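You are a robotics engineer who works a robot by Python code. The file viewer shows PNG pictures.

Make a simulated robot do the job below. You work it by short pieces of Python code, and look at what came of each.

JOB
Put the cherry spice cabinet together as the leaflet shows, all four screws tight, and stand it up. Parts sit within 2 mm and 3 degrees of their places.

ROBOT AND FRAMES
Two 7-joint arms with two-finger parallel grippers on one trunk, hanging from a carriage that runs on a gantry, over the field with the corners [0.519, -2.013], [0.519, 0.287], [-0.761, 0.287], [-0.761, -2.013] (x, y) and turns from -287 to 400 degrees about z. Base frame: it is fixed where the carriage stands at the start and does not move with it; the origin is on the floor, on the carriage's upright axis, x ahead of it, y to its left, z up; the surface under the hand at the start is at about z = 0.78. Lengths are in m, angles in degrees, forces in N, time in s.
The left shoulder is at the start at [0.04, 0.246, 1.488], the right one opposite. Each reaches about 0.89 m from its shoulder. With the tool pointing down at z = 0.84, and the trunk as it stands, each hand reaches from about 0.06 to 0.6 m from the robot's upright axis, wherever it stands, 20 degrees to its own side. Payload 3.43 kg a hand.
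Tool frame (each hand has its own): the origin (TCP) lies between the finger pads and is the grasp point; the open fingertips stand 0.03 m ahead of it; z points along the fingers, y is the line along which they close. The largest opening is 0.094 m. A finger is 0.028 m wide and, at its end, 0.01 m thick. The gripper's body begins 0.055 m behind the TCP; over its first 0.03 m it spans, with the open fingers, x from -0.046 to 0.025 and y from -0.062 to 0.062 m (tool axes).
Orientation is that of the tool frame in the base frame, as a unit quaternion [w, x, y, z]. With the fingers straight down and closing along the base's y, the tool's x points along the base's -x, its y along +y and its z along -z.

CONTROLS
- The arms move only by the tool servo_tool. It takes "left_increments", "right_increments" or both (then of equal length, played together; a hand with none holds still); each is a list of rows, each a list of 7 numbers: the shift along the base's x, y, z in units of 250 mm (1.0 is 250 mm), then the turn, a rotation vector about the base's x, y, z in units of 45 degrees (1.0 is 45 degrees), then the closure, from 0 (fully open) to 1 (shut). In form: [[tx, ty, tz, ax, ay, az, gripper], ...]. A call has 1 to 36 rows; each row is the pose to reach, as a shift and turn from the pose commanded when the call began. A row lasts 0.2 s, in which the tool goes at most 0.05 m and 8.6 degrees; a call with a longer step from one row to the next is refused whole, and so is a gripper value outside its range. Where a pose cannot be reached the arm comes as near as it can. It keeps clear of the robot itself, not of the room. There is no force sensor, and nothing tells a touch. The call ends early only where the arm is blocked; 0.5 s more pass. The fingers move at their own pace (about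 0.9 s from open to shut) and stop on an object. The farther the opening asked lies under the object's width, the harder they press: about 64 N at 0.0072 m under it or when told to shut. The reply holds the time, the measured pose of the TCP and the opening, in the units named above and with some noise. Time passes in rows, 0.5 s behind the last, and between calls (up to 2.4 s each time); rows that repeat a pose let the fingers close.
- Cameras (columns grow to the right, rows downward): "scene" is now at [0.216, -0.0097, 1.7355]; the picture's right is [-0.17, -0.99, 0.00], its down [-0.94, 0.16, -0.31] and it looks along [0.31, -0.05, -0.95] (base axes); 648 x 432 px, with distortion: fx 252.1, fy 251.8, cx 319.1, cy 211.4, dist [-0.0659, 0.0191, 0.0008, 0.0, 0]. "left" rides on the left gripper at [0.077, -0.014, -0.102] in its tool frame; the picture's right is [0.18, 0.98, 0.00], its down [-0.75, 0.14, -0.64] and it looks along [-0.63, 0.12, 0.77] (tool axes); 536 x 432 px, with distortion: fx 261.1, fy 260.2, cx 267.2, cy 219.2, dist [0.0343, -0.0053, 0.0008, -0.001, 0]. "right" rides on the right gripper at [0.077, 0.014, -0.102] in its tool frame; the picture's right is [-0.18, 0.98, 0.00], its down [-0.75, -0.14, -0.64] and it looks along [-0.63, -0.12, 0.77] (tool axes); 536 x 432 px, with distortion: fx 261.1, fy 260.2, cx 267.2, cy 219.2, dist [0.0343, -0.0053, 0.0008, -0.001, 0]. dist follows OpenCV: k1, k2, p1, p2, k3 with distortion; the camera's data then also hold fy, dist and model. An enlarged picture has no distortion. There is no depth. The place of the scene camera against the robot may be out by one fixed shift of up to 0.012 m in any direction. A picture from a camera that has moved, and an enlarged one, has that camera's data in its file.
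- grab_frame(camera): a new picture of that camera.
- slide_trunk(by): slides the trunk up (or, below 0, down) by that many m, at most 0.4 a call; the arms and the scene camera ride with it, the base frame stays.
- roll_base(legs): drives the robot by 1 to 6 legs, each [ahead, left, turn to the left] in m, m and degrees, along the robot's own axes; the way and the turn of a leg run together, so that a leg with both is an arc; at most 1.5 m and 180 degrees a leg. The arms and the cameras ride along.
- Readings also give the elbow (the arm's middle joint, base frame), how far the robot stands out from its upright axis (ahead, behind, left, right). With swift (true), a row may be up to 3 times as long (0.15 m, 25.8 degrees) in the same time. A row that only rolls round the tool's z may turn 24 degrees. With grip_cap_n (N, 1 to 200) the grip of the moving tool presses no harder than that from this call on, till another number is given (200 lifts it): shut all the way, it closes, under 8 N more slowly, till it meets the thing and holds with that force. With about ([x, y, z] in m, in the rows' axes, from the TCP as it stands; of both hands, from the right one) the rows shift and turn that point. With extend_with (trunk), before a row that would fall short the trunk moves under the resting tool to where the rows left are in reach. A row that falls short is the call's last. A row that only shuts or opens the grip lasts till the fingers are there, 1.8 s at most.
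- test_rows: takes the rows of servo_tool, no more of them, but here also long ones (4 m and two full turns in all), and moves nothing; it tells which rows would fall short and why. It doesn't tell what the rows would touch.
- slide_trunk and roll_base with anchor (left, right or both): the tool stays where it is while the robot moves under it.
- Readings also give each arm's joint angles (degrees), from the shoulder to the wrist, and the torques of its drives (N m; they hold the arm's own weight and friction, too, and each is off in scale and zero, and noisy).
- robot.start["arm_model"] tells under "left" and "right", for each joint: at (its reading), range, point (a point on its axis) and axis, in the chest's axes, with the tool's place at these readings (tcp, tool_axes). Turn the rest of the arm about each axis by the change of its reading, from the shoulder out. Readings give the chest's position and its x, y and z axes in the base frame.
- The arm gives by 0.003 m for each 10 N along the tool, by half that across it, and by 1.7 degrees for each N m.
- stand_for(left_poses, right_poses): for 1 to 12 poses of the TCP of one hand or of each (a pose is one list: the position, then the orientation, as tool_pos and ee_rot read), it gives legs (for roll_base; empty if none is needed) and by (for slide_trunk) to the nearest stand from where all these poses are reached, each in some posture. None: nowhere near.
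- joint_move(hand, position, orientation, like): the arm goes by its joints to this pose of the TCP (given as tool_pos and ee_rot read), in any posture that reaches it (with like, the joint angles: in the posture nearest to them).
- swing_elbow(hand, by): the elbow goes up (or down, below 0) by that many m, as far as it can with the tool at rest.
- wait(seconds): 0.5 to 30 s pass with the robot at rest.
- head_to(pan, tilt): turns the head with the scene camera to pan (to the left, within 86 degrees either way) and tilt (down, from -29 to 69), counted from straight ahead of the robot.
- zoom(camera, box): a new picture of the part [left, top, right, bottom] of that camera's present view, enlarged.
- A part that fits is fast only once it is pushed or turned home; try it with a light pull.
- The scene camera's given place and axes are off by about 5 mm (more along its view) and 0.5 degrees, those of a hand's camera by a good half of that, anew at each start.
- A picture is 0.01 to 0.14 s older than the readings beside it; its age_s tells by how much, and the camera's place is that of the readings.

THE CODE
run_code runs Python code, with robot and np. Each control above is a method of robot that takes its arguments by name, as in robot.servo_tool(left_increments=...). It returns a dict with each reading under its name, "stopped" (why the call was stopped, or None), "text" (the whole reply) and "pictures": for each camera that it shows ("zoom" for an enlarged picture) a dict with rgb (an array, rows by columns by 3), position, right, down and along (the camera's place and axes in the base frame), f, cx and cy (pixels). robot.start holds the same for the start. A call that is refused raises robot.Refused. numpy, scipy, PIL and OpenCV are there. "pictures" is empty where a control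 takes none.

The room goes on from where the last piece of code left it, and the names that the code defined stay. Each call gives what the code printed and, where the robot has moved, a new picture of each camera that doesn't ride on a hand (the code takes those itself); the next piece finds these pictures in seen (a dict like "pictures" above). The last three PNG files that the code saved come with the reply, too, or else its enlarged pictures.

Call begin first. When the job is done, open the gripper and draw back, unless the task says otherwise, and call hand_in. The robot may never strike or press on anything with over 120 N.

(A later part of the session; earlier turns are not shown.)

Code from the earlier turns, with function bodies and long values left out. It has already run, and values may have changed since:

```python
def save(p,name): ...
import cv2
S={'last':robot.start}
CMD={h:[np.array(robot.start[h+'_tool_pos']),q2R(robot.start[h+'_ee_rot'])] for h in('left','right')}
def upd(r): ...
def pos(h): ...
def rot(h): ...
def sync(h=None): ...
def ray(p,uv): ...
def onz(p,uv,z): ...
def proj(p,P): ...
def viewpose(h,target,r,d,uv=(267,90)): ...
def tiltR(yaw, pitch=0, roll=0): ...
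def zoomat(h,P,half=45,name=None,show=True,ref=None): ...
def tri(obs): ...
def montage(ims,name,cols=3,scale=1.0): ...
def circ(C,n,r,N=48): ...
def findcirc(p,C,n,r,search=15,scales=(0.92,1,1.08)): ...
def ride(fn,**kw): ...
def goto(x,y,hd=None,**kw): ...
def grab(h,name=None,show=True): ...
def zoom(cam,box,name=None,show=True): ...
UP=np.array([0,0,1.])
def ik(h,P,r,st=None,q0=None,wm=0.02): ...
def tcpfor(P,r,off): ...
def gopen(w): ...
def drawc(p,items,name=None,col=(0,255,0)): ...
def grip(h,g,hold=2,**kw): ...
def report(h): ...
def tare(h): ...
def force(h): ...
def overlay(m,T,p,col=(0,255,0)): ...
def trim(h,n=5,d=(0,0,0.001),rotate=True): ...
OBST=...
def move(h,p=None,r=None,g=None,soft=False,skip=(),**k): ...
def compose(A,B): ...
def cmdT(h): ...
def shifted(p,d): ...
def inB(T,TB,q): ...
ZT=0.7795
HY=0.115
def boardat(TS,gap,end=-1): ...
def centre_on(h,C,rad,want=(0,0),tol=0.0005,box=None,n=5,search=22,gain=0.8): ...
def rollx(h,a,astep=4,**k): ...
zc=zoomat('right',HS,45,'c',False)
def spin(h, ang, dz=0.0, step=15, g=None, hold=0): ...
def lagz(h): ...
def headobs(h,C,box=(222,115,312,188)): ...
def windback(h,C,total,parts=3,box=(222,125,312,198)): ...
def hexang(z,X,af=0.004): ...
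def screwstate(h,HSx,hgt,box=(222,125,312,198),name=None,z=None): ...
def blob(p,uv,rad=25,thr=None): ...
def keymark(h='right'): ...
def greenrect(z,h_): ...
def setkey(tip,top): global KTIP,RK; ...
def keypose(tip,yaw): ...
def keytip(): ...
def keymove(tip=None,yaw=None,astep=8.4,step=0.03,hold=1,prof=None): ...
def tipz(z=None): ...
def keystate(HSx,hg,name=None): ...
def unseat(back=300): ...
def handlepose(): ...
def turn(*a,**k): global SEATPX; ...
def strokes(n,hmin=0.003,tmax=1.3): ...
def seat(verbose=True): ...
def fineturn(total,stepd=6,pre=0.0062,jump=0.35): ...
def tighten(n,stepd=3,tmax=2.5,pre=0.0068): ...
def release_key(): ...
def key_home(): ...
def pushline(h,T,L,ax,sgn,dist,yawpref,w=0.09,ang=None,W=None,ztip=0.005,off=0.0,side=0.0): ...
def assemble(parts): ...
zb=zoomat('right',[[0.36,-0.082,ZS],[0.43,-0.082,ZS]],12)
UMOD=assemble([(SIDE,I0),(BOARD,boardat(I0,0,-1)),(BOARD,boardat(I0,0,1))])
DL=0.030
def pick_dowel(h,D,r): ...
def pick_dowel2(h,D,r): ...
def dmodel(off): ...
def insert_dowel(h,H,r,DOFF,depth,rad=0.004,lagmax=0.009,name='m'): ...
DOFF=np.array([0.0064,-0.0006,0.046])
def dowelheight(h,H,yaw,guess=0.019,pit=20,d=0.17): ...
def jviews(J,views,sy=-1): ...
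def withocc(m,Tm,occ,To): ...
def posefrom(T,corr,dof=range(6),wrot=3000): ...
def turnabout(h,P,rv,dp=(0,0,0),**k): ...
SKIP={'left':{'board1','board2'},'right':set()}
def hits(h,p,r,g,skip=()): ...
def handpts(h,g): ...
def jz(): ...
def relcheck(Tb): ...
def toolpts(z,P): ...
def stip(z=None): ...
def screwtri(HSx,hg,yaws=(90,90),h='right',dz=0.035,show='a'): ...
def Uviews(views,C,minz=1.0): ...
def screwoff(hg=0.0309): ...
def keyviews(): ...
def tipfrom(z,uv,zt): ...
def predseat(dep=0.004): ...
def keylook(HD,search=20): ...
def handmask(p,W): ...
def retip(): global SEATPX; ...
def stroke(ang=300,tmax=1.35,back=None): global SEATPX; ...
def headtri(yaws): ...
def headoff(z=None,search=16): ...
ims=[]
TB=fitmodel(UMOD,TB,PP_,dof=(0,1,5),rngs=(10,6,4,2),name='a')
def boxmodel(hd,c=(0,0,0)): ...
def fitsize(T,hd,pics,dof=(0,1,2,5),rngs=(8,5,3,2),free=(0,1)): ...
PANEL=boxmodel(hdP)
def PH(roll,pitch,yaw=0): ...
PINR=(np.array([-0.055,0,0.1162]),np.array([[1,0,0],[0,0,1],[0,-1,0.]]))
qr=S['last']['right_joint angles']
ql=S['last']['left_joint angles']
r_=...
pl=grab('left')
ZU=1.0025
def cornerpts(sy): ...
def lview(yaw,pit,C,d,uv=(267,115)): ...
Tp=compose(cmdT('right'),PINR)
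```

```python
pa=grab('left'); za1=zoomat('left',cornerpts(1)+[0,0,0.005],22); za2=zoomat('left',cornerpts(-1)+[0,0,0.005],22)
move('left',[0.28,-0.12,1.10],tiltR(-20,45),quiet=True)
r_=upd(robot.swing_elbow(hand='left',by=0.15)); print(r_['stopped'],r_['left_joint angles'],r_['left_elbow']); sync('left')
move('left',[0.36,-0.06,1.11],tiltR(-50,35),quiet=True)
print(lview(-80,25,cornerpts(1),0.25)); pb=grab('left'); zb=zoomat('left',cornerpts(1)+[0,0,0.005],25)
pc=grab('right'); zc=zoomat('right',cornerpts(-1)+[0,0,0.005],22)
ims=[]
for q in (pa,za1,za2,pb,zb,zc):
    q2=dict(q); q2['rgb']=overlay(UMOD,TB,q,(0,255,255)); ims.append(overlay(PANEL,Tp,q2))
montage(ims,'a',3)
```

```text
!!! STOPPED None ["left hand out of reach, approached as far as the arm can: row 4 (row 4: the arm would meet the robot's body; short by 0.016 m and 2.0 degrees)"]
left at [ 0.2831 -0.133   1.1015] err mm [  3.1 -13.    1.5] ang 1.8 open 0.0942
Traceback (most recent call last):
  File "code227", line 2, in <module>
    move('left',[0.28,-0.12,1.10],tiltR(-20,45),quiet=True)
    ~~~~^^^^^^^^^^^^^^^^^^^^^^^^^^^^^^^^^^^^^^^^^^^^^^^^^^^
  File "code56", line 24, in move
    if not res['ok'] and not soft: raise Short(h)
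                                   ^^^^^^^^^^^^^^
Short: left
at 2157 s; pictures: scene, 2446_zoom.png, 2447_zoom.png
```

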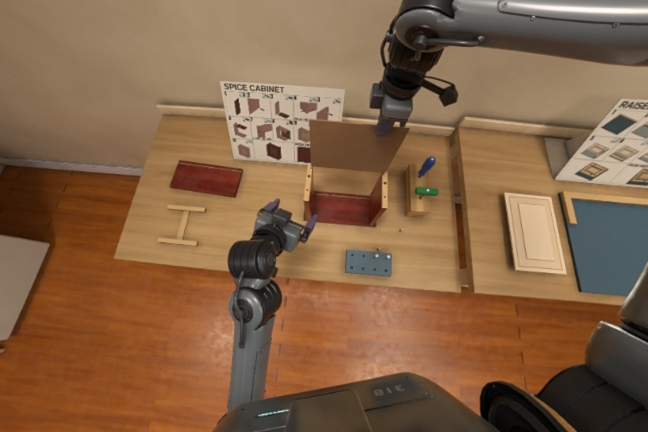

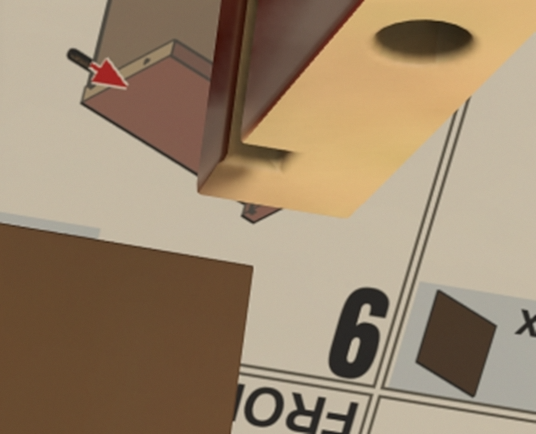

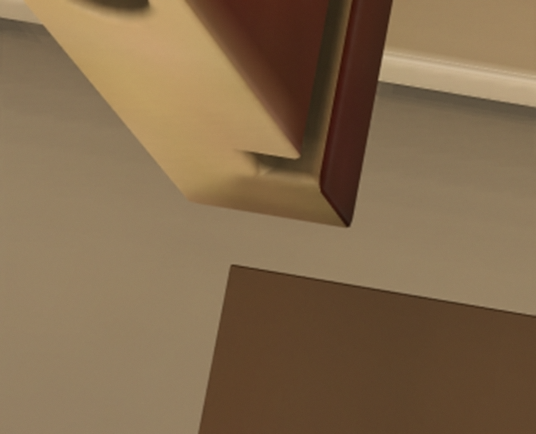

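```python
print(S['last']['left_joint angles'],S['last']['left_elbow'])
r_=upd(robot.swing_elbow(hand='left',by=0.2)); print(r_['stopped'],r_['left_joint angles'],r_['left_elbow']); sync('left')
move('left',[0.36,-0.06,1.11],tiltR(-50,35),quiet=True)
print(lview(-80,25,cornerpts(1),0.25)); pb=grab('left'); zb=zoomat('left',cornerpts(1)+[0,0,0.005],25)
pc=grab('right'); zc=zoomat('right',cornerpts(-1)+[0,0,0.005],22)
ims=[]
for q in (pa,za1,za2,pb,zb,zc):
    q2=dict(q); q2['rgb']=overlay(UMOD,TB,q,(0,255,255)); ims.append(overlay(PANEL,Tp,q2))
montage(ims,'a',3)
```

```text
[-20.1, -9.2, -24.9, 128.5, 9.1, -69.2, -28.5] [-0.192, -0.0973, 1.1298]
None [48.2, 41.3, -82.1, 128.1, -30.8, -61.0, 92.5] [0.0298, 0.2381, 1.27]
[ 0.4601 -0.1041  1.1266]
at 2163 s; pictures: scene, a.png
```

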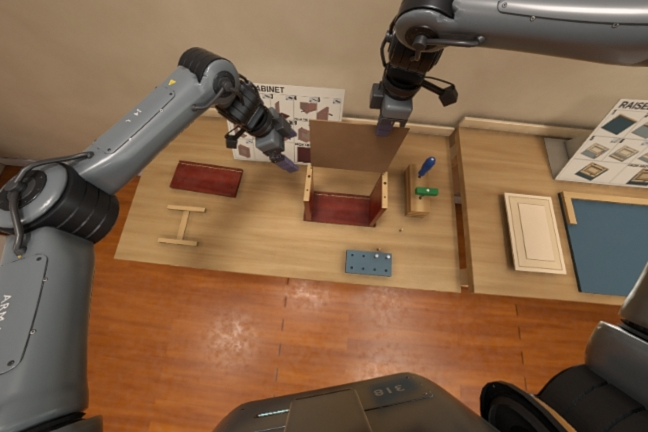

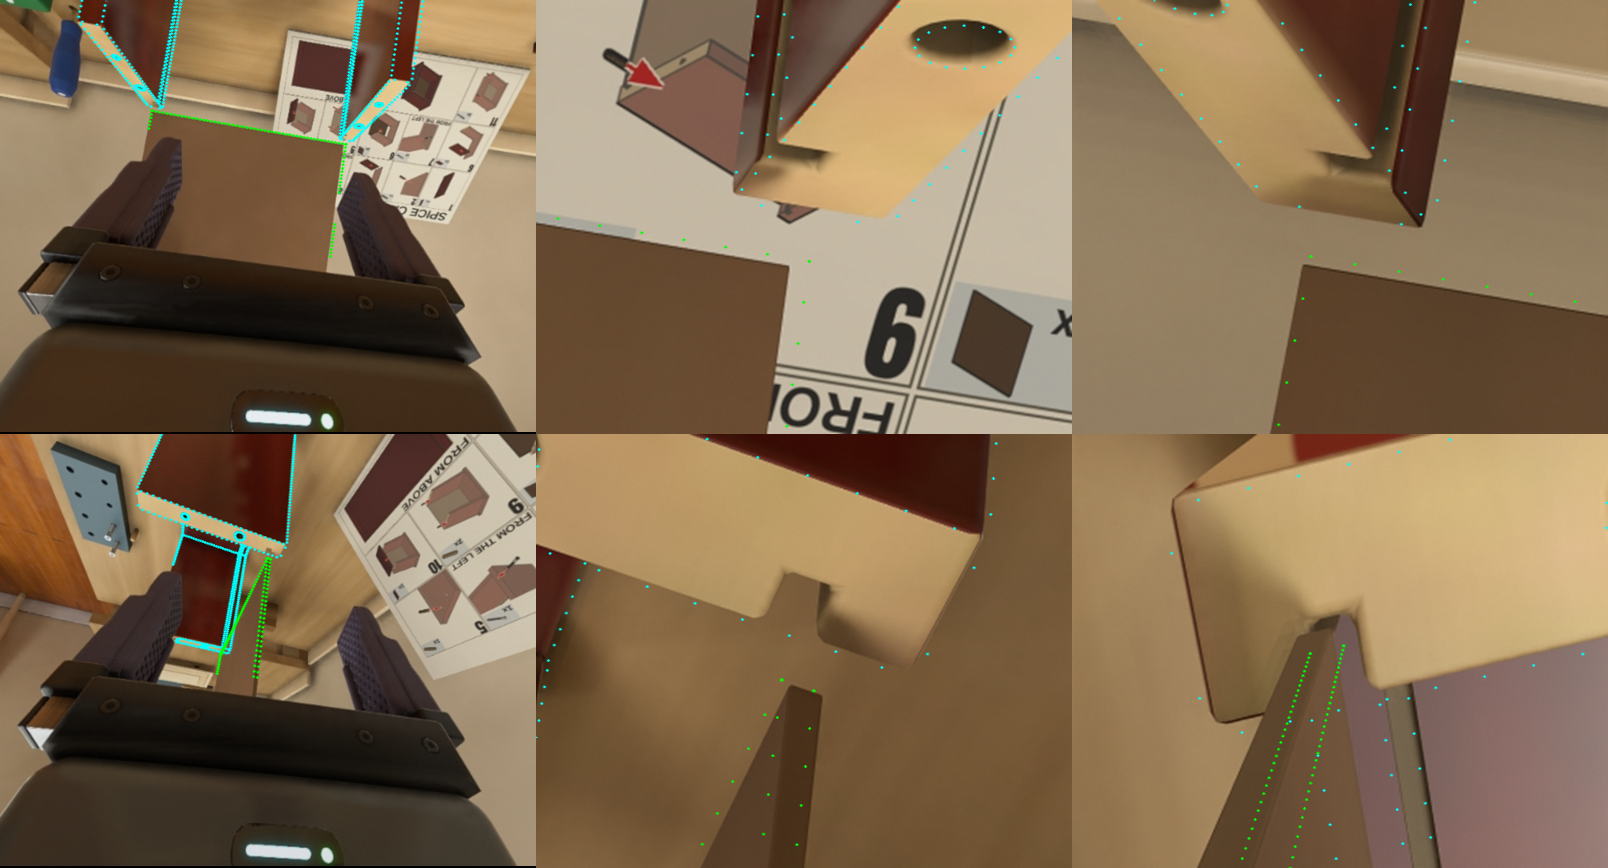

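```python
def Upt(X,Y,Z=0.215): return TB[0]+TB[1]@np.array([X,Y,Z])
def anchor(z,corr):
    # shift the camera so that the model points meet their pixels (across the view only)
    d=np.zeros(3)
    for it in range(3):
        zz=shifted(z,d); E=[]
        for P,uv in corr:
            v=ray(zz,uv)[0]; w=P-zz['position']; E.append(w-v*(w@v))
        d=d+np.mean(E,0)
    zz=shifted(z,d); print('   shift',np.round(d*1000,1),'res px',np.round([proj(zz,P)[0]-uv for P,uv in corr],0).tolist()); return zz
def inU(P): return TB[1].T@(P-TB[0])*1000
A1=anchor(za1,[(Upt(0.06,0.107),(198,191)),(Upt(0.06,0.123),(349,218)),(Upt(0.0464,0.113),(301,153)),(Upt(0.02,0.115),(424,40))])
A2=anchor(za2,[(Upt(0.06,-0.107),(350,227)),(Upt(0.06,-0.123),(188,201)),(Upt(0.0464,-0.113),(239,151))])
B1=anchor(zb,[(Upt(0.06,0.107),(373,234)),(Upt(0.06,0.123),(447,101)),(Upt(0.0464,0.113),(250,138)),(Upt(0.0504,0.113),(294,151))])
C2=anchor(zc,[(Upt(0.06,-0.107),(143,290)),(Upt(0.06,-0.123),(99,67)),(Upt(0.0464,-0.113),(287,172))])
X1,r1=tri([(A1,(253,266)),(B1,(255,251))]); print('+y corner (front face)',inU(X1),r1*1000, 'rear face',inU(onz(B1,(286,260),X1[2])[0]))
X2,r2=tri([(A2,(231,265)),(C2,(268,181))]); print('-y corner (front face)',inU(X2),r2*1000, 'rear face',inU(onz(C2,(232,192),X2[2])[0]))
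montage([cv2.resize(zc['rgb'][120:260,190:364],None,fx=3,fy=3)],'a',1)
```

```text
shift [0.2 0.2 0.6] res px [[-3.0, 2.0], [1.0, 1.0], [-1.0, -2.0], [3.0, -1.0]]
   shift [ 0.2  0.6 -0.2] res px [[2.0, 2.0], [1.0, 0.0], [-2.0, -3.0]]
   shift [ 0.5 -0.2  0.3] res px [[1.0, 4.0], [1.0, -1.0], [-1.0, -3.0], [-0.0, -0.0]]
   shift [0.9 0.6 0.1] res px [[1.0, 5.0], [0.0, -5.0], [-2.0, 0.0]]
+y corner (front face) [ 48.7566 110.9607 225.7033] [0.4744 0.4744] rear face [ 51.1158 111.6958 225.7033]
-y corner (front face) [  47.8748 -112.7669  225.4708] [0.5596 0.5596] rear face [  50.6605 -113.1028  225.4708]
at 2163 s; pictures: a.png
```

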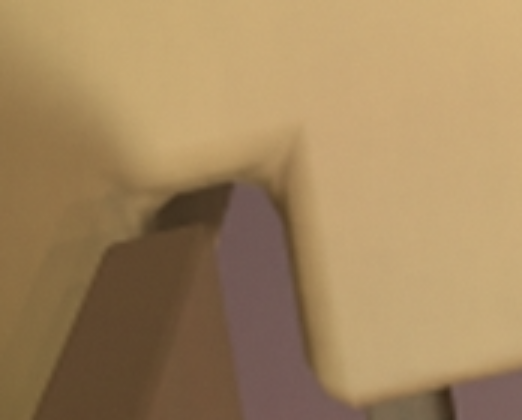

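```python
X2,r2=tri([(A2,(231,265)),(C2,(261.7,196))]); print('-y corner (front face)',inU(X2),r2*1000, 'rear face',inU(onz(C2,(226.7,202),X2[2])[0]))
move('right',CMD['right'][0]+[-0.0014,0.0008,-0.0078],step=0.004,hold=2,quiet=True); tare('right')
def ends(name='a',half=14):
    zb=zoomat('left',cornerpts(1)+[0,0,0.001],half); zc=zoomat('right',cornerpts(-1)+[0,0,0.001],half)
    montage([zb['rgb'],zc['rgb']],name,2,1.5); return zb,zc
zb,zc=ends()
```

```text
-y corner (front face) [  48.3413 -112.3837  225.4126] [0.0136 0.0136] rear face [  51.2286 -112.5354  225.4126]
at 2164 s; pictures: scene, a.png
```

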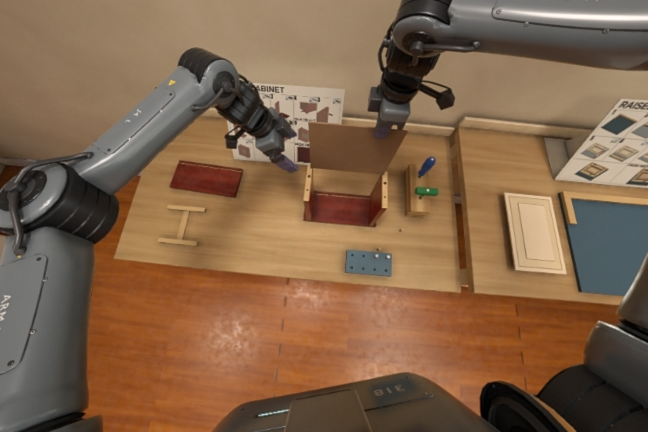

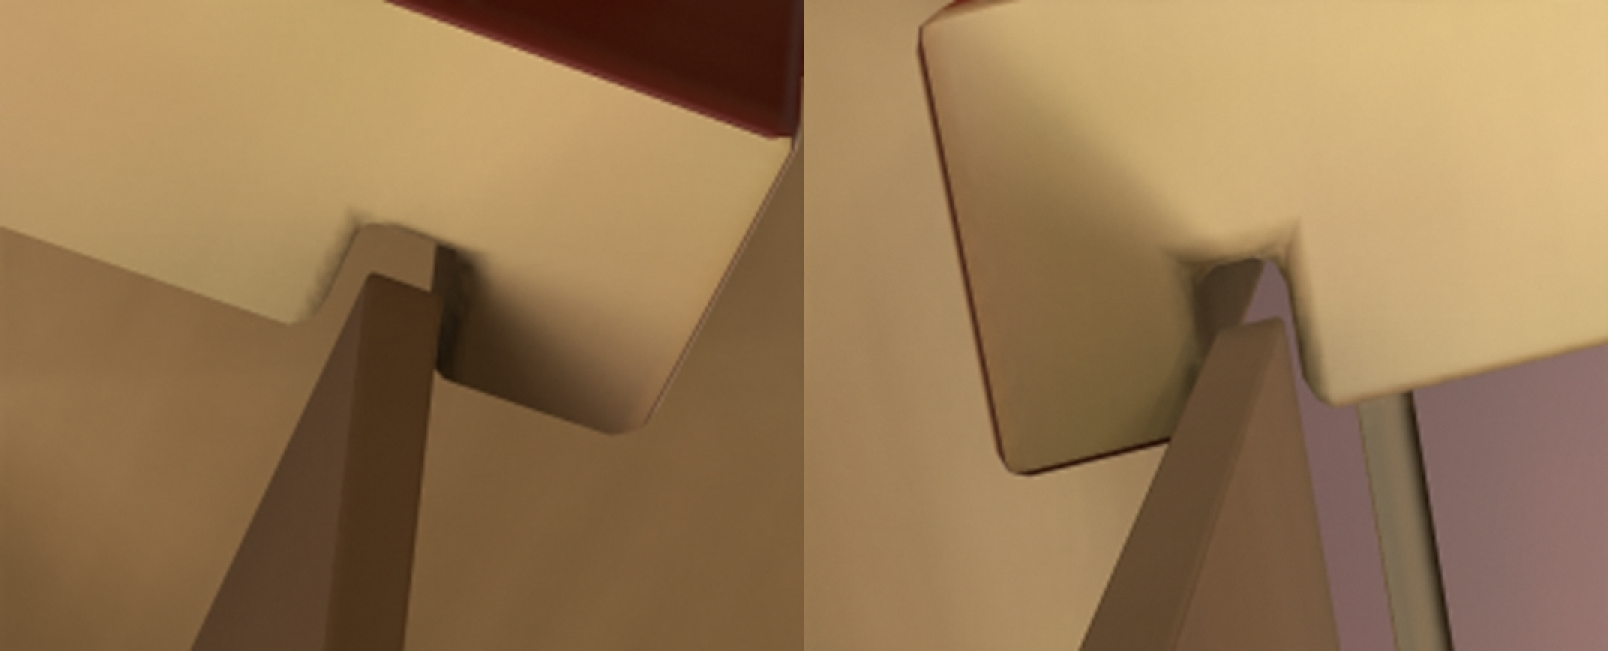

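```python
move('right',CMD['right'][0]+[0,-0.0009,-0.0015],hold=2,quiet=True); zb,zc=ends(None or 'a'); ims=[zb['rgb'],zc['rgb']]
for dz in (0.002,0.002,0.003):
    move('right',CMD['right'][0]+[0,0,-dz],hold=2,quiet=True); f=force('right'); print(np.round(f,2)); report('right')
    zb,zc=ends(); ims+=[zb['rgb'],zc['rgb']]
    if f[2]>3.5: break
montage(ims,'a',4,0.75)
```

```text
[-0.05 -0.17 -0.77  0.14 -0.12 -0.02]
right cmd [ 0.4682 -0.3258  1.2267] read-cmd [ 0.8 -1.4 -0.5] rot [ 0.16 -0.16 -0.16] tq [19.57 -0.33  9.84 -3.42 -0.02  0.24  0.05] open 0.002
[ 0.49  0.09 -1.3   0.04  0.11  0.  ]
right cmd [ 0.4682 -0.3258  1.2247] read-cmd [ 2.  -0.8 -0.2] rot [ 0.16 -0.16 -0.16] tq [20.01 -0.02 10.   -3.23  0.06  0.13  0.09] open 0.002
[-0.6   0.17 -0.1   0.07 -0.19 -0.04]
right cmd [ 0.4682 -0.3258  1.2217] read-cmd [ 2.2 -0.5 -0.4] rot [ 0.16 -0.16 -0.16] tq [19.23 -0.15  9.7  -3.6   0.    0.22  0.02] open 0.002
at 2167 s; pictures: scene, a.png
```

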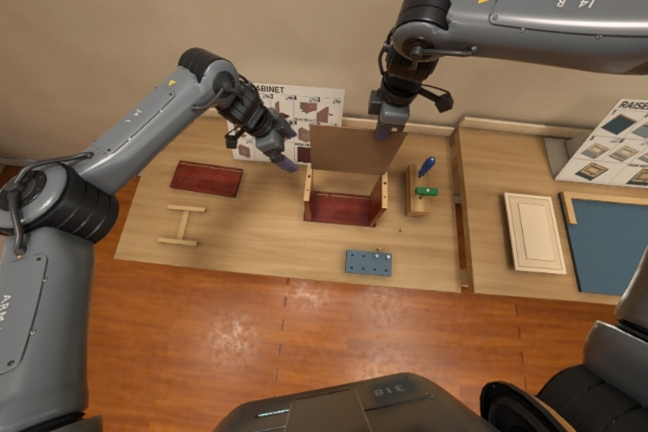

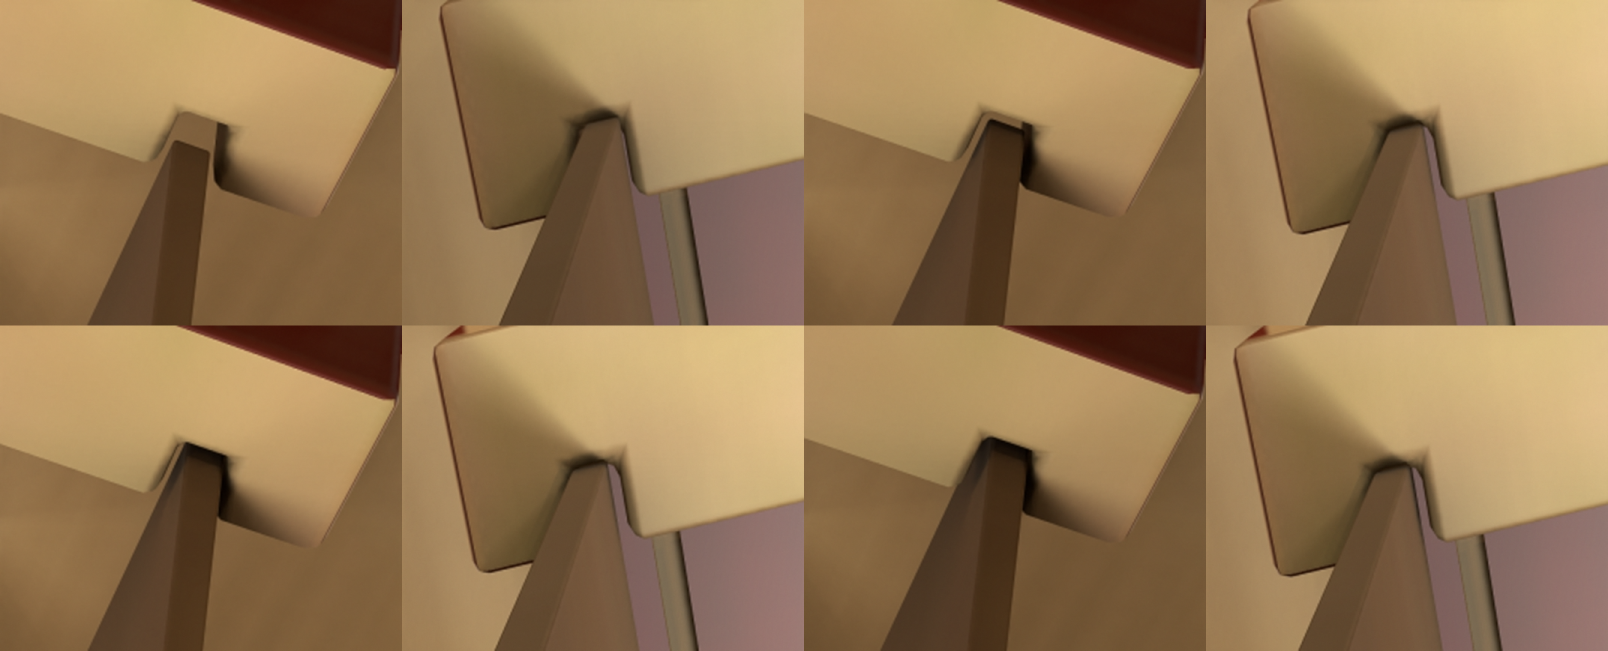

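```python
move('right',CMD['right'][0]+[-0.0005,0.0006,-0.008],step=0.004,hold=1,quiet=True)
while CMD['right'][0][2]>1.0265:
    tare('right'); p=CMD['right'][0].copy(); p[2]=max(p[2]-0.02,1.026)
    move('right',p,step=0.007,hold=1,quiet=True,skip=('U',)); f=force('right'); e=(pos('right')-p)*1000
    print(round(p[2],4),np.round(f[:3],1),np.round(e,1),np.round(np.degrees((rot('right')*CMD['right'][1].inv()).as_rotvec()),2))
    if e[2]>2.2 or f[2]>6: print('binding'); break
zb,zc=ends(); pl=grab('left','b')
```

```text
1.1937 [0.5 0.7 0.9] [ 2.2 -0.3  0.5] [ 0.16 -0.16 -0.16]
1.1737 [ 1.7  0.8 -1.8] [ 1.2 -1.2 -1.1] [ 0.16 -0.16 -0.16]
1.1537 [ 1.3 -0.1 -0.7] [ 0.3 -0.3 -0.8] [ 0.08 -0.08 -0.16]
1.1337 [ 0.1  0.1 -0.7] [ 0.6 -0.1 -0.7] [ 0.16 -0.16 -0.16]
1.1137 [ 0.4  0.  -0. ] [ 2.  -0.3 -0.1] [ 0.08 -0.08 -0.16]
1.0937 [ 0.2 -0.8 -0.5] [-0.5  0.2 -0.2] [ 0.08 -0.08 -0.16]
1.0737 [0.7 0.6 0.9] [ 0.3  0.  -0.5] [ 0.08 -0.08 -0.16]
1.0537 [0.1 0.7 0.5] [ 1.4 -0.7 -0.8] [-0.   -0.   -0.16]
1.0337 [-0.4 -0.3  0.2] [0.7 0.5 0.1] [ 0.16 -0.   -0.16]
1.026 [ 1.6 -0.2 -1.4] [ 1.1 -0.2  0.2] [ 0.16 -0.   -0.16]
at 2177 s; pictures: scene, a.png, b.png
```

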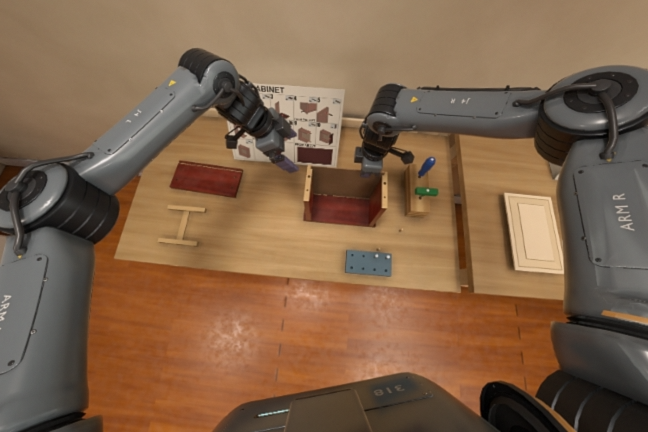

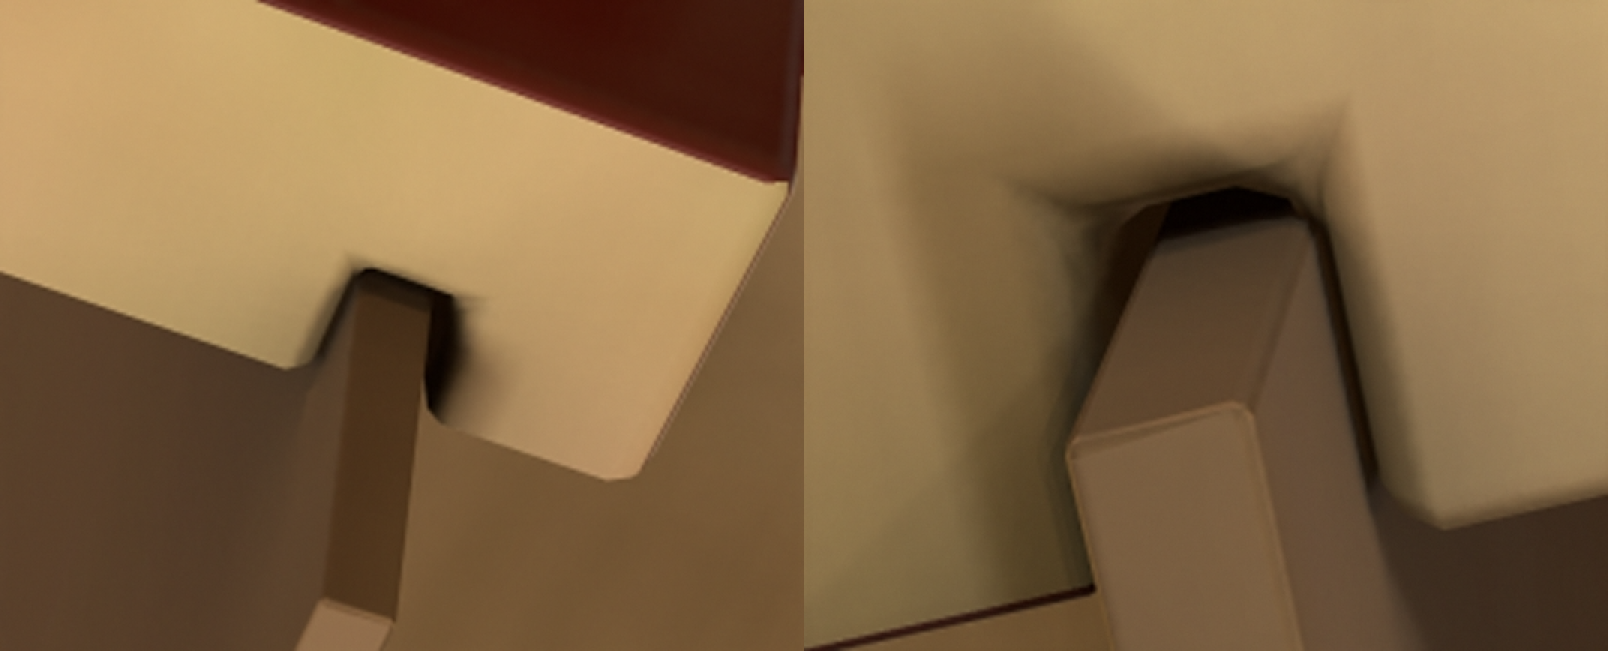

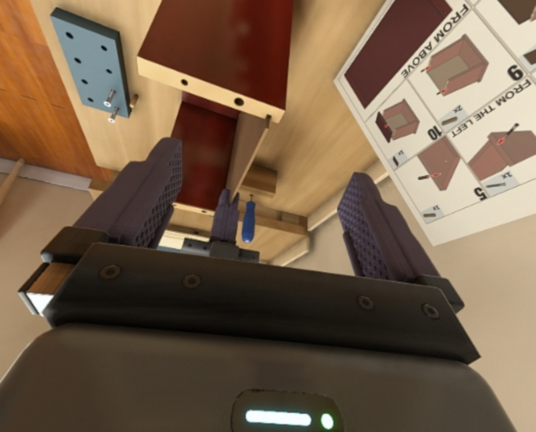

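```python
tare('right')
for i in range(10):
    p=CMD['right'][0]-[0,0,0.002]
    move('right',p,hold=1,quiet=True,skip=('U',)); f=force('right'); e=(pos('right')-p)*1000
    print(round(p[2],4),round(pos('right')[2],4),np.round(f[:3],1),np.round(np.degrees((rot('right')*CMD['right'][1].inv()).as_rotvec()),2))
    if f[2]>7: break
zb,zc=ends()
```

```text
1.024 1.0241 [-1.   0.6  1.6] [ 0.16 -0.   -0.16]
1.022 1.0221 [-0.8  0.5  0.6] [ 0.32 -0.   -0.08]
1.02 1.0198 [1.7 0.8 1.2] [ 0.24 -0.08 -0.08]
1.018 1.0167 [0.3 2.3 0.3] [ 0.32 -0.   -0.08]
1.016 1.0169 [-0.5  1.1  1. ] [ 0.16 -0.   -0.08]
1.014 1.0164 [-1.3  1.   4.5] [ 0.16  0.16 -0.08]
1.012 1.0154 [-3.4  0.5  9. ] [-0.16  0.16  0.08]
at 2181 s; pictures: scene, a.png
```

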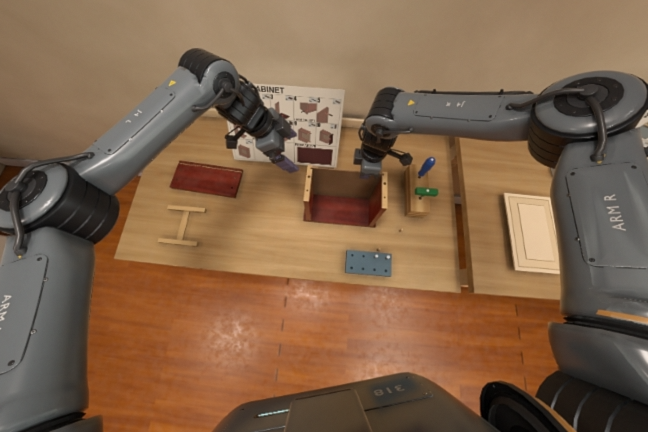

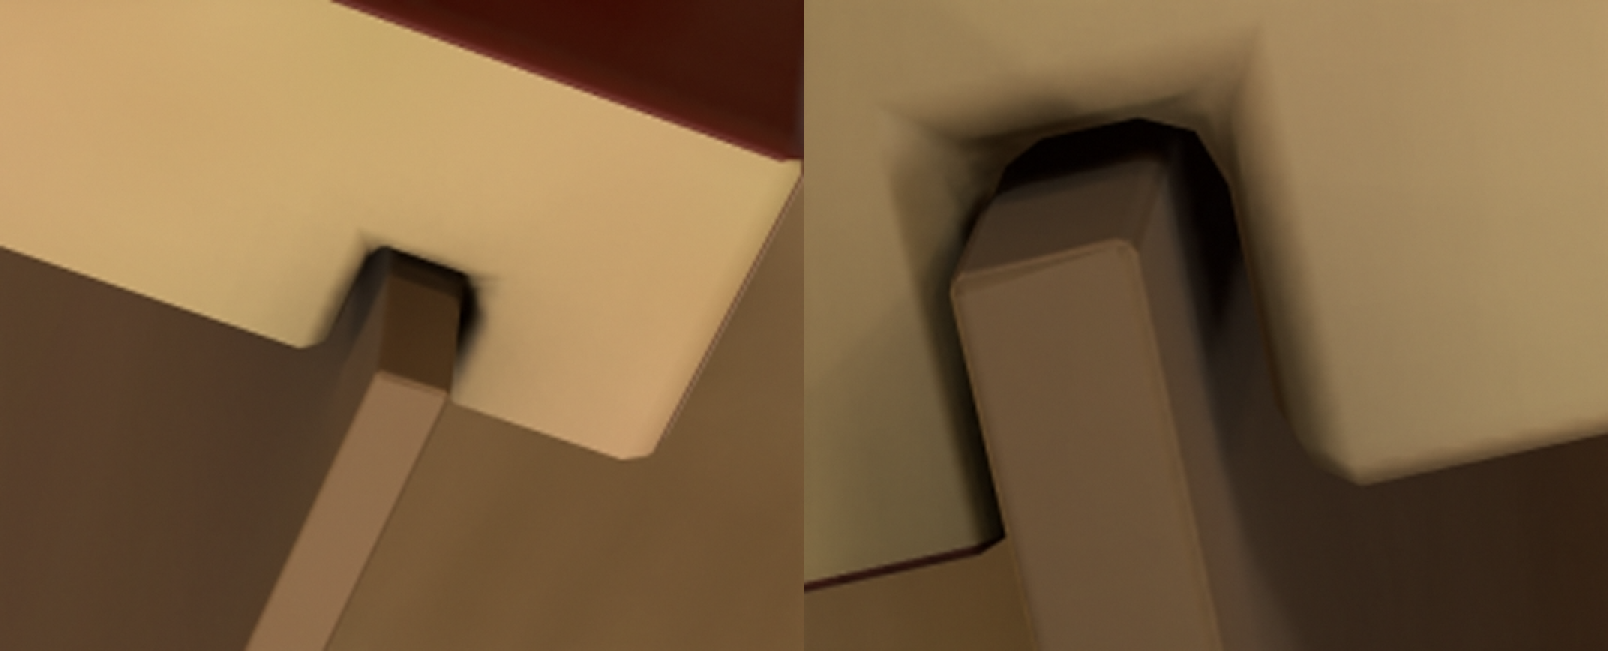

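```python
move('right',CMD['right'][0]+[0,0,0.003],hold=1,quiet=True,skip=('U',))
grip('right',gopen(0.03),hold=3)
move('right',CMD['right'][0]+[0,0,0.07],step=0.015,quiet=True,skip=('U',))
OBST.pop('panel'); SKIP['right']=set(); OBST['U']=((0.355,-0.41,0.78),(0.485,-0.13,1.009))
move('right',[0.30,-0.45,1.12],tiltR(70),quiet=True)
move('left',[0.38,-0.08,1.12],tiltR(-50,35),quiet=True)
lview(-25,35,[0.4696,-0.27,0.96],0.34); pa=grab('left'); za1=zoomat('left',cornerpts(1)+[0,0,0.002],18); za2=zoomat('left',cornerpts(-1)+[0,0,0.002],18)
Tpn=compose(TB,(np.array([0.0484,0,0.002+0.109]),np.array([[0,0,1],[1,0,0],[0,1,0.]])))
montage([pa['rgb'],za1['rgb'],za2['rgb']],'a',3)
print(DOFF)
```

```text
right opening 0.0299 None
[ 0.0064 -0.0006  0.046 ]
at 2189 s; pictures: scene, a.png
```

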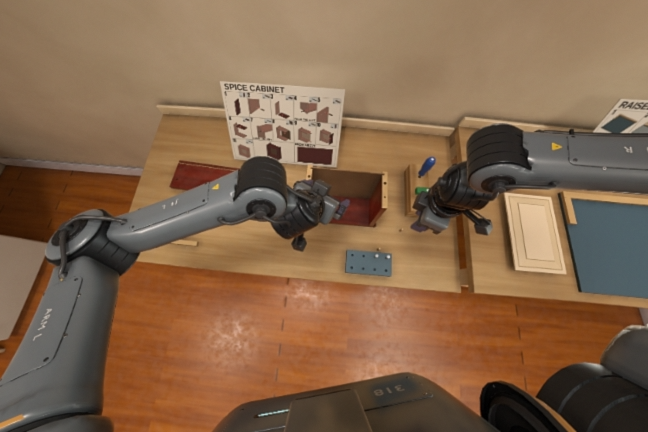

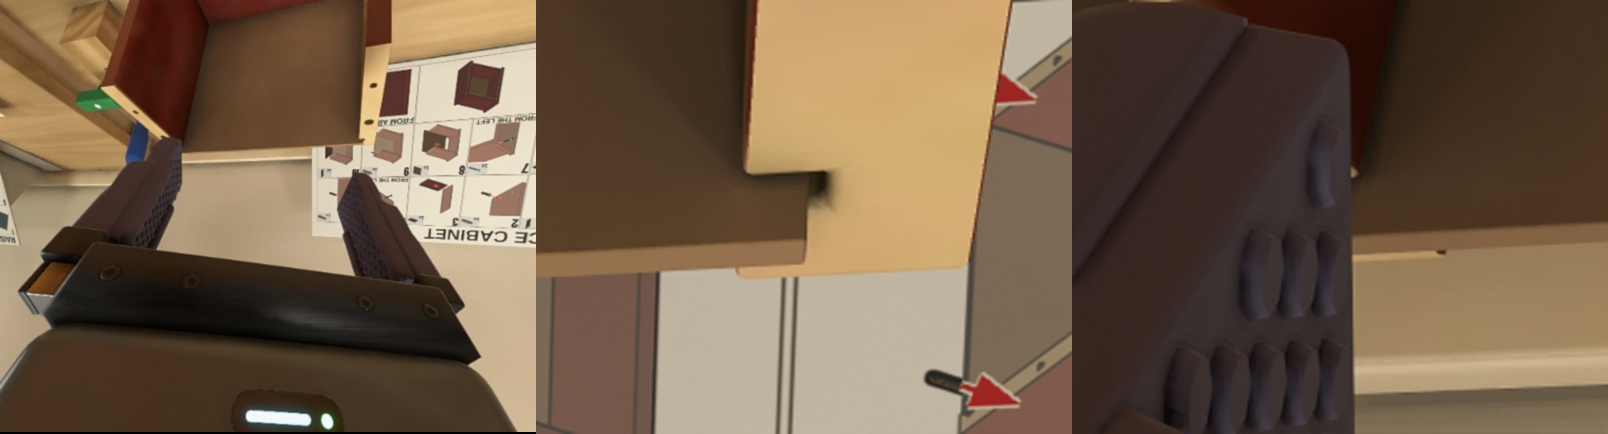

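```python
move('left',[0.30,0.02,1.10],tiltR(-40,10),quiet=True)
qr=S['last']['right_joint angles']; print(qr)
for P in ([0.285,-0.42,0.8255],[0.36,-0.49,0.8255],[0.448,-0.386,1.05],[0.448,-0.156,1.05]):
    for yw,q7 in((0,165),(360,-165)):
        q0=list(qr); q0[6]=q7; q,e,mg=ik('right',np.array(P),tiltR(yw),q0=q0); print(P,yw,np.round(q),round(e,3),round(mg))
move('right',[0.29,-0.47,0.99],tiltR(40),g=0,quiet=True)
ob={0:[],1:[]}; DG=[np.array([0.279,-0.42,ZT+DL]),np.array([0.357,-0.49,ZT+DL])]; ims=[]
for yaw in (40,75):
    rr=tiltR(yaw,0); P=viewpose('right',np.array([0.31,-0.46,0.81]),rr,0.27,(267,120)); move('right',P,rr,hold=1,quiet=True)
    for k in (0,1):
        z=zoomat('right',DG[k],30); ims.append(drawc(z,[circ(DG[k],UP,0.0028)])); ob[k].append(z)
montage(ims,'a',2)
```

```text
[108.6, 59.9, -126.4, 132.0, -69.0, -6.3, 102.8]
[0.285, -0.42, 0.8255] 0 [  48.   45. -101.   91.  -47.  -29.  142.] 0.003 37
[0.285, -0.42, 0.8255] 360 [  75.   20. -147.   94.  -37.  -20. -172.] 4.803 0
[0.36, -0.49, 0.8255] 0 [ 46.  49. -92.  79. -48. -20. 128.] 0.001 36
[0.36, -0.49, 0.8255] 360 [  76.   24. -147.   86.  -40.  -17. -172.] 8.525 0
[0.448, -0.386, 1.05] 0 [  88.   41. -111.   92.  -68.   -3.  155.] 0.001 16
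[0.448, -0.386, 1.05] 360 [ 109.   23. -147.  101.  -44.    5. -172.] 5.037 0
[0.448, -0.156, 1.05] 0 [  83.    5. -105.   60.  -73.    2.  161.] 0.0 11
[0.448, -0.156, 1.05] 360 [ 102.   -5. -144.   71.  -39.   27. -172.] 0.0 3
at 2195 s; pictures: scene, a.png
```

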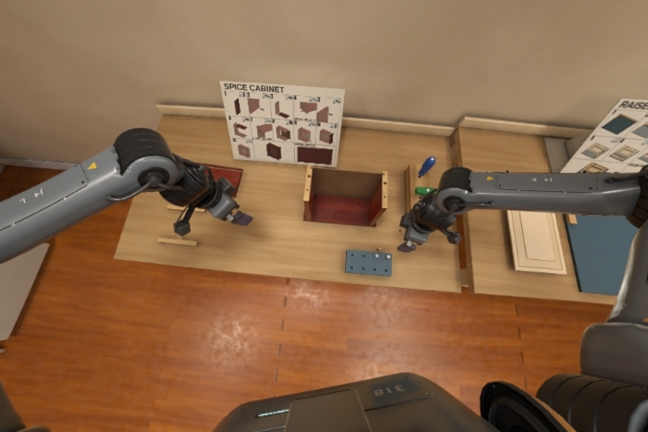

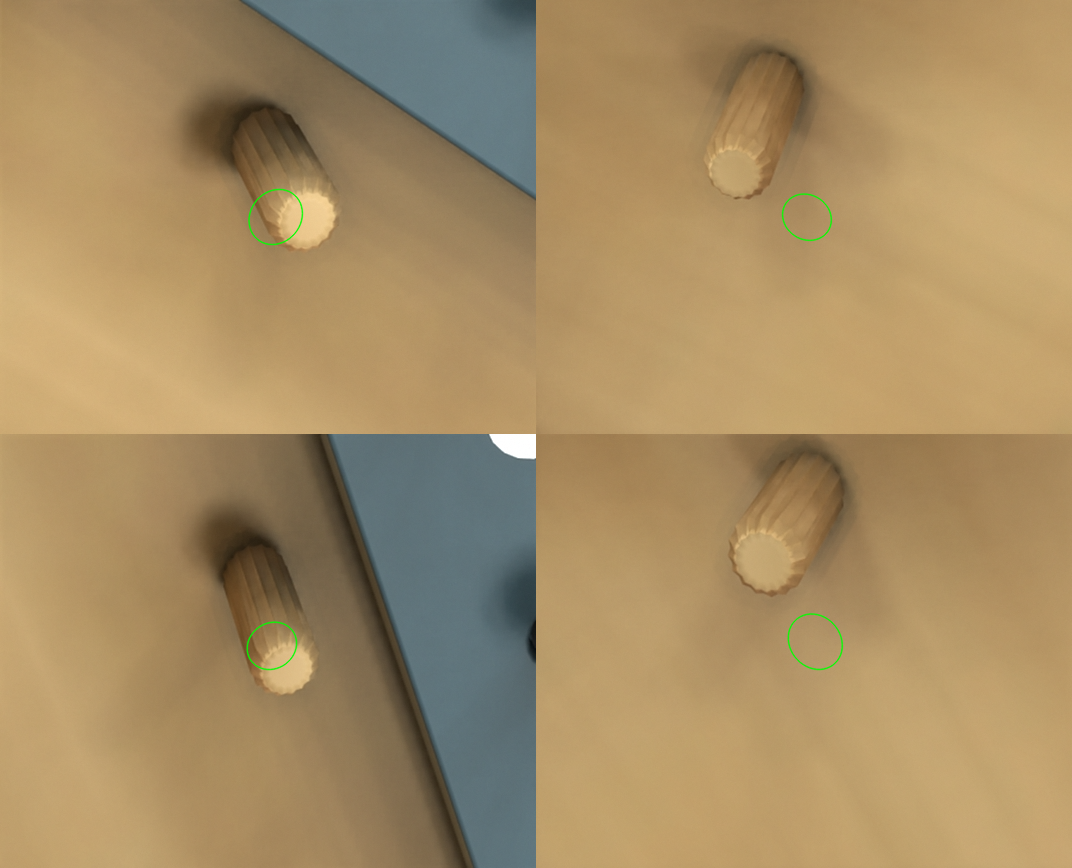

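```python
DA,ra=tri([(ob[0][0],(305,219)),(ob[0][1],(285,232))]); DB,rb=tri([(ob[1][0],(200,173)),(ob[1][1],(229,126))]); print(DA,ra,DB,rb)
DA=(onz(ob[0][0],(305,219),ZT+DL)[0]+onz(ob[0][1],(285,232),ZT+DL)[0])/2; DB=(onz(ob[1][0],(200,173),ZT+DL)[0]+onz(ob[1][1],(229,126),ZT+DL)[0])/2; print(DA,DB)
r0=tiltR(0)
move('right',[0.28,-0.44,0.96],tiltR(20),quiet=True)
z0,X=pick_dowel('right',DA,r0); save(drawc(z0,[circ(X,UP,0.0028)]),'a.png'); DA=X
```

```text
[ 0.2782 -0.416   0.8069] [0.0003 0.0003] [ 0.358  -0.4987  0.8061] [0.0004 0.0004]
[ 0.278  -0.4171  0.8095] [ 0.3567 -0.499   0.8095]
right trim mm [ 1.91 -1.36  0.  ] deg [-0.11 -0.14  0.34]
  circ [ 0.2785 -0.4175  0.8095] d 5.50 q 0.67
  shift [ 0.0005 -0.0004  0.    ]
at 2201 s; pictures: scene, a.png
```

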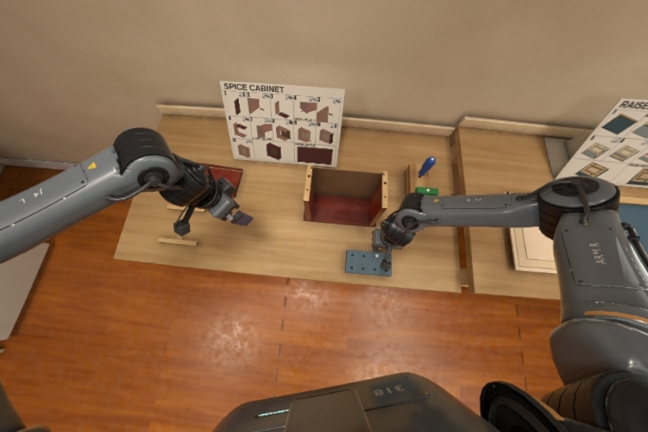

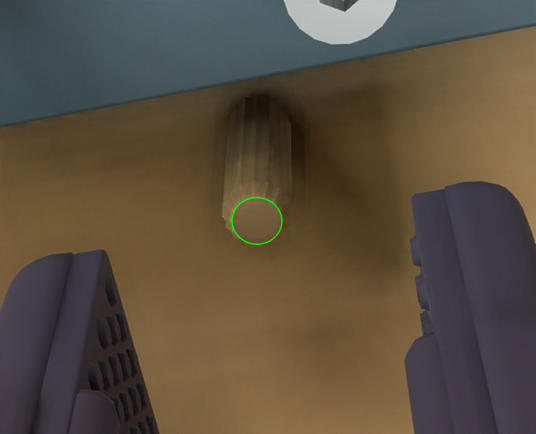

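```python
eb=onz(z0,(260,78),0.8015)[0]; print('block edge',eb); assert DA[0]-0.007-eb[0]>0.002
z1,z2=pick_dowel2('right',DA,r0)
it=[toolpts(z2,circ(DOFF-[0,0,0.001],UP,0.004)),toolpts(z2,circ(DOFF-[0,0,0.012],UP,0.004))]
montage([z1['rgb'],drawc(z2,it)],'a',2,1.5)
```

```text
block edge [ 0.2656 -0.4146  0.8015]
right cmd [ 0.2855 -0.4175  0.8255] read-cmd [ 1.6  0.1 -1.8] rot [ 0.34  0.46 -0.23] tq [13.33  4.17  6.72  3.71  0.02  0.14  0.04] open 0.0195
right opening 0.0095 None
right opening 0.0057 None
at 2205 s; pictures: scene, a.png
```

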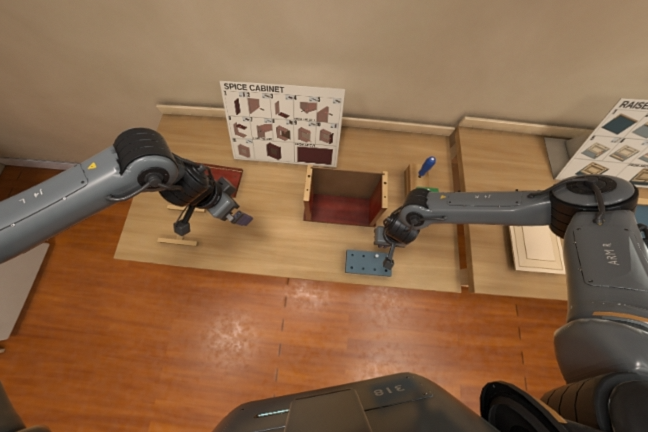

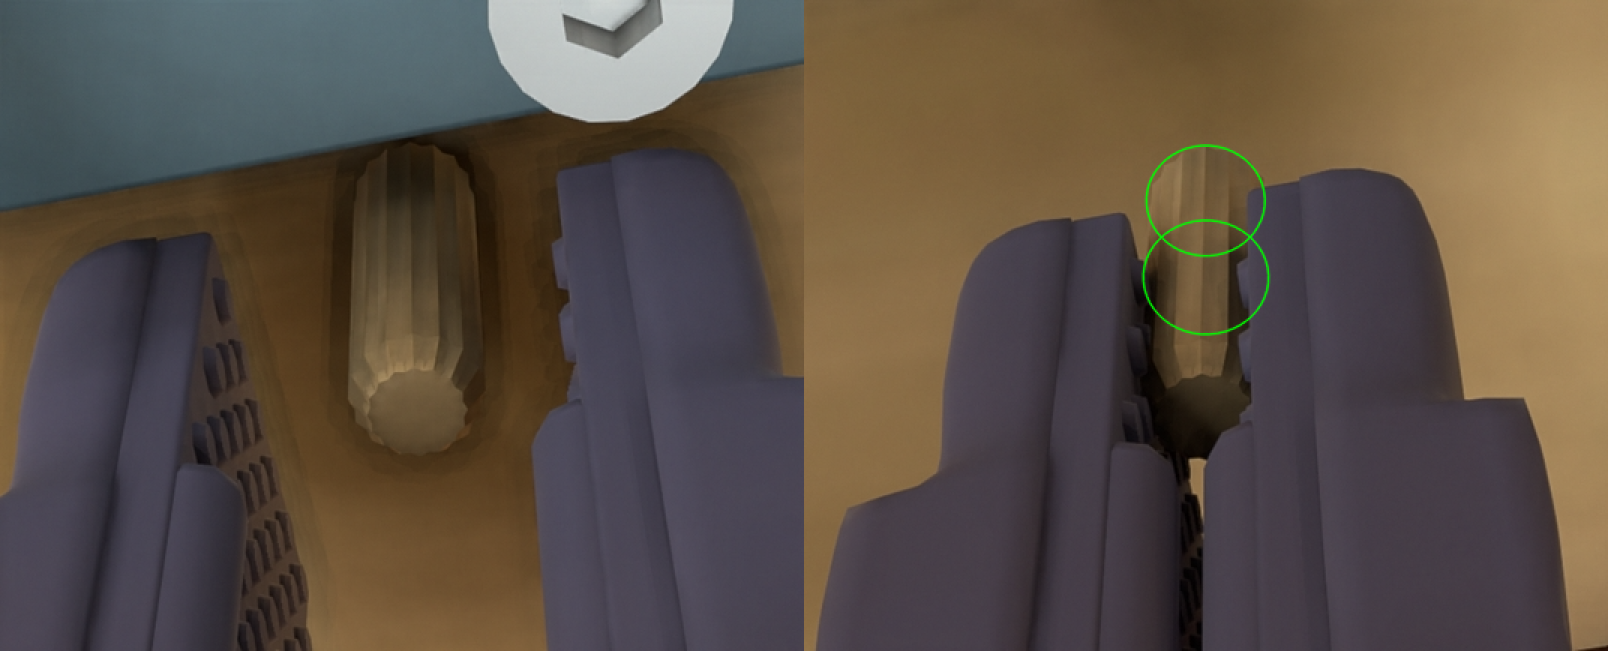

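```python
def insert_dowel2(h,H,r,DOFF,depth=0.013,lagmax=0.012,name='m'):
    sk=('U',)
    move(h,tcpfor(H+[0,0,0.03],r,DOFF),r,hold=1,quiet=True); trim(h)
    move(h,tcpfor(H+[0,0,0.010],r,DOFF),r,hold=1,quiet=True,skip=sk)
    hist=[]
    for i in range(3):
        z=zoom(h,[220,110,310,183]); f=findcirc(z,H,UP,0.004,26,(0.97,1,1.05)); X=onz(z,f['c'],H[2])[0]; t=z['TR'].T@(X-z['TP']); e=(t-DOFF)*[1,1,0]
        print('  e',np.round(e*1000,2),'q %.2f d %.2f'%(f['q'],f['r']*2000),X); assert f['q']>0.35
        hist.append(CMD[h][0]+z['TR']@e); tg=np.mean(hist,0); tg[2]=CMD[h][0][2]-0.001
        move(h,tg,hold=1,quiet=True,skip=sk)
    z0=H[2]+DOFF[2]; xy=CMD[h][0][:2].copy(); ims=[drawc(z,[circ(X,UP,0.004)])]
    move(h,[*xy,z0+0.002],hold=1,quiet=True,skip=sk); tare(h); d=0.0
    while d<depth+lagmax:
        d+=0.002; move(h,[*xy,z0-d],hold=1,quiet=True,skip=sk); dep=z0-pos(h)[2]; print('  cmd %.0f depth %.1f'%(d*1000,dep*1000),np.round(force(h)[:3],1))
        if abs(d-0.004)<1e-6: ims.append(zoom(h,[220,130,310,203])['rgb'])
        if dep>depth-0.0008 or d-dep>lagmax or (d-dep>0.004 and dep<0.002): break
    ims.append(zoom(h,[220,130,310,203])['rgb']); montage(ims,name,3)
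    move(h,[*xy,z0-dep-0.0005],hold=1,quiet=True,skip=sk)
    return dep,X
move('right',[0.2855,-0.43,1.085],step=0.03,quiet=True)
H3=Upt(0.02,-HY); H3[2]=1.0028
dep,X3=insert_dowel2('right',H3,r0,DOFF)
```

```text
right trim mm [-0.75  0.85 -0.96] deg [ 0.23  0.46 -0.11]
  e [-0.59  0.36  0.  ] q 0.58 d 8.17 [ 0.4411 -0.3858  1.0028]
  e [ 0.12 -1.03  0.  ] q 0.65 d 8.26 [ 0.4405 -0.3863  1.0028]
  e [1.77 0.33 0.  ] q 0.62 d 8.18 [ 0.4396 -0.3858  1.0028]
  cmd 2 depth 2.4 [ 0.3  0.2 -1.5]
  cmd 4 depth 3.5 [-0.5 -0.6  0.5]
  cmd 6 depth 4.3 [-2.4 -1.8  3. ]
  cmd 8 depth 4.4 [-3.  -1.2  5.7]
  cmd 10 depth 5.8 [-3.6 -1.3  7.7]
  cmd 12 depth 6.9 [-4.7 -1.1 10.5]
  cmd 14 depth 7.4 [-6.7 -2.2 14.8]
  cmd 16 depth 8.5 [-4.7 -2.  16.3]
  cmd 18 depth 8.7 [-8.6 -2.1 19.9]
  cmd 20 depth 11.9 [-7.7 -1.2 21.3]
  cmd 22 depth 12.4 [-8.2 -1.9 23.5]
at 2220 s; pictures: scene, m.png
```

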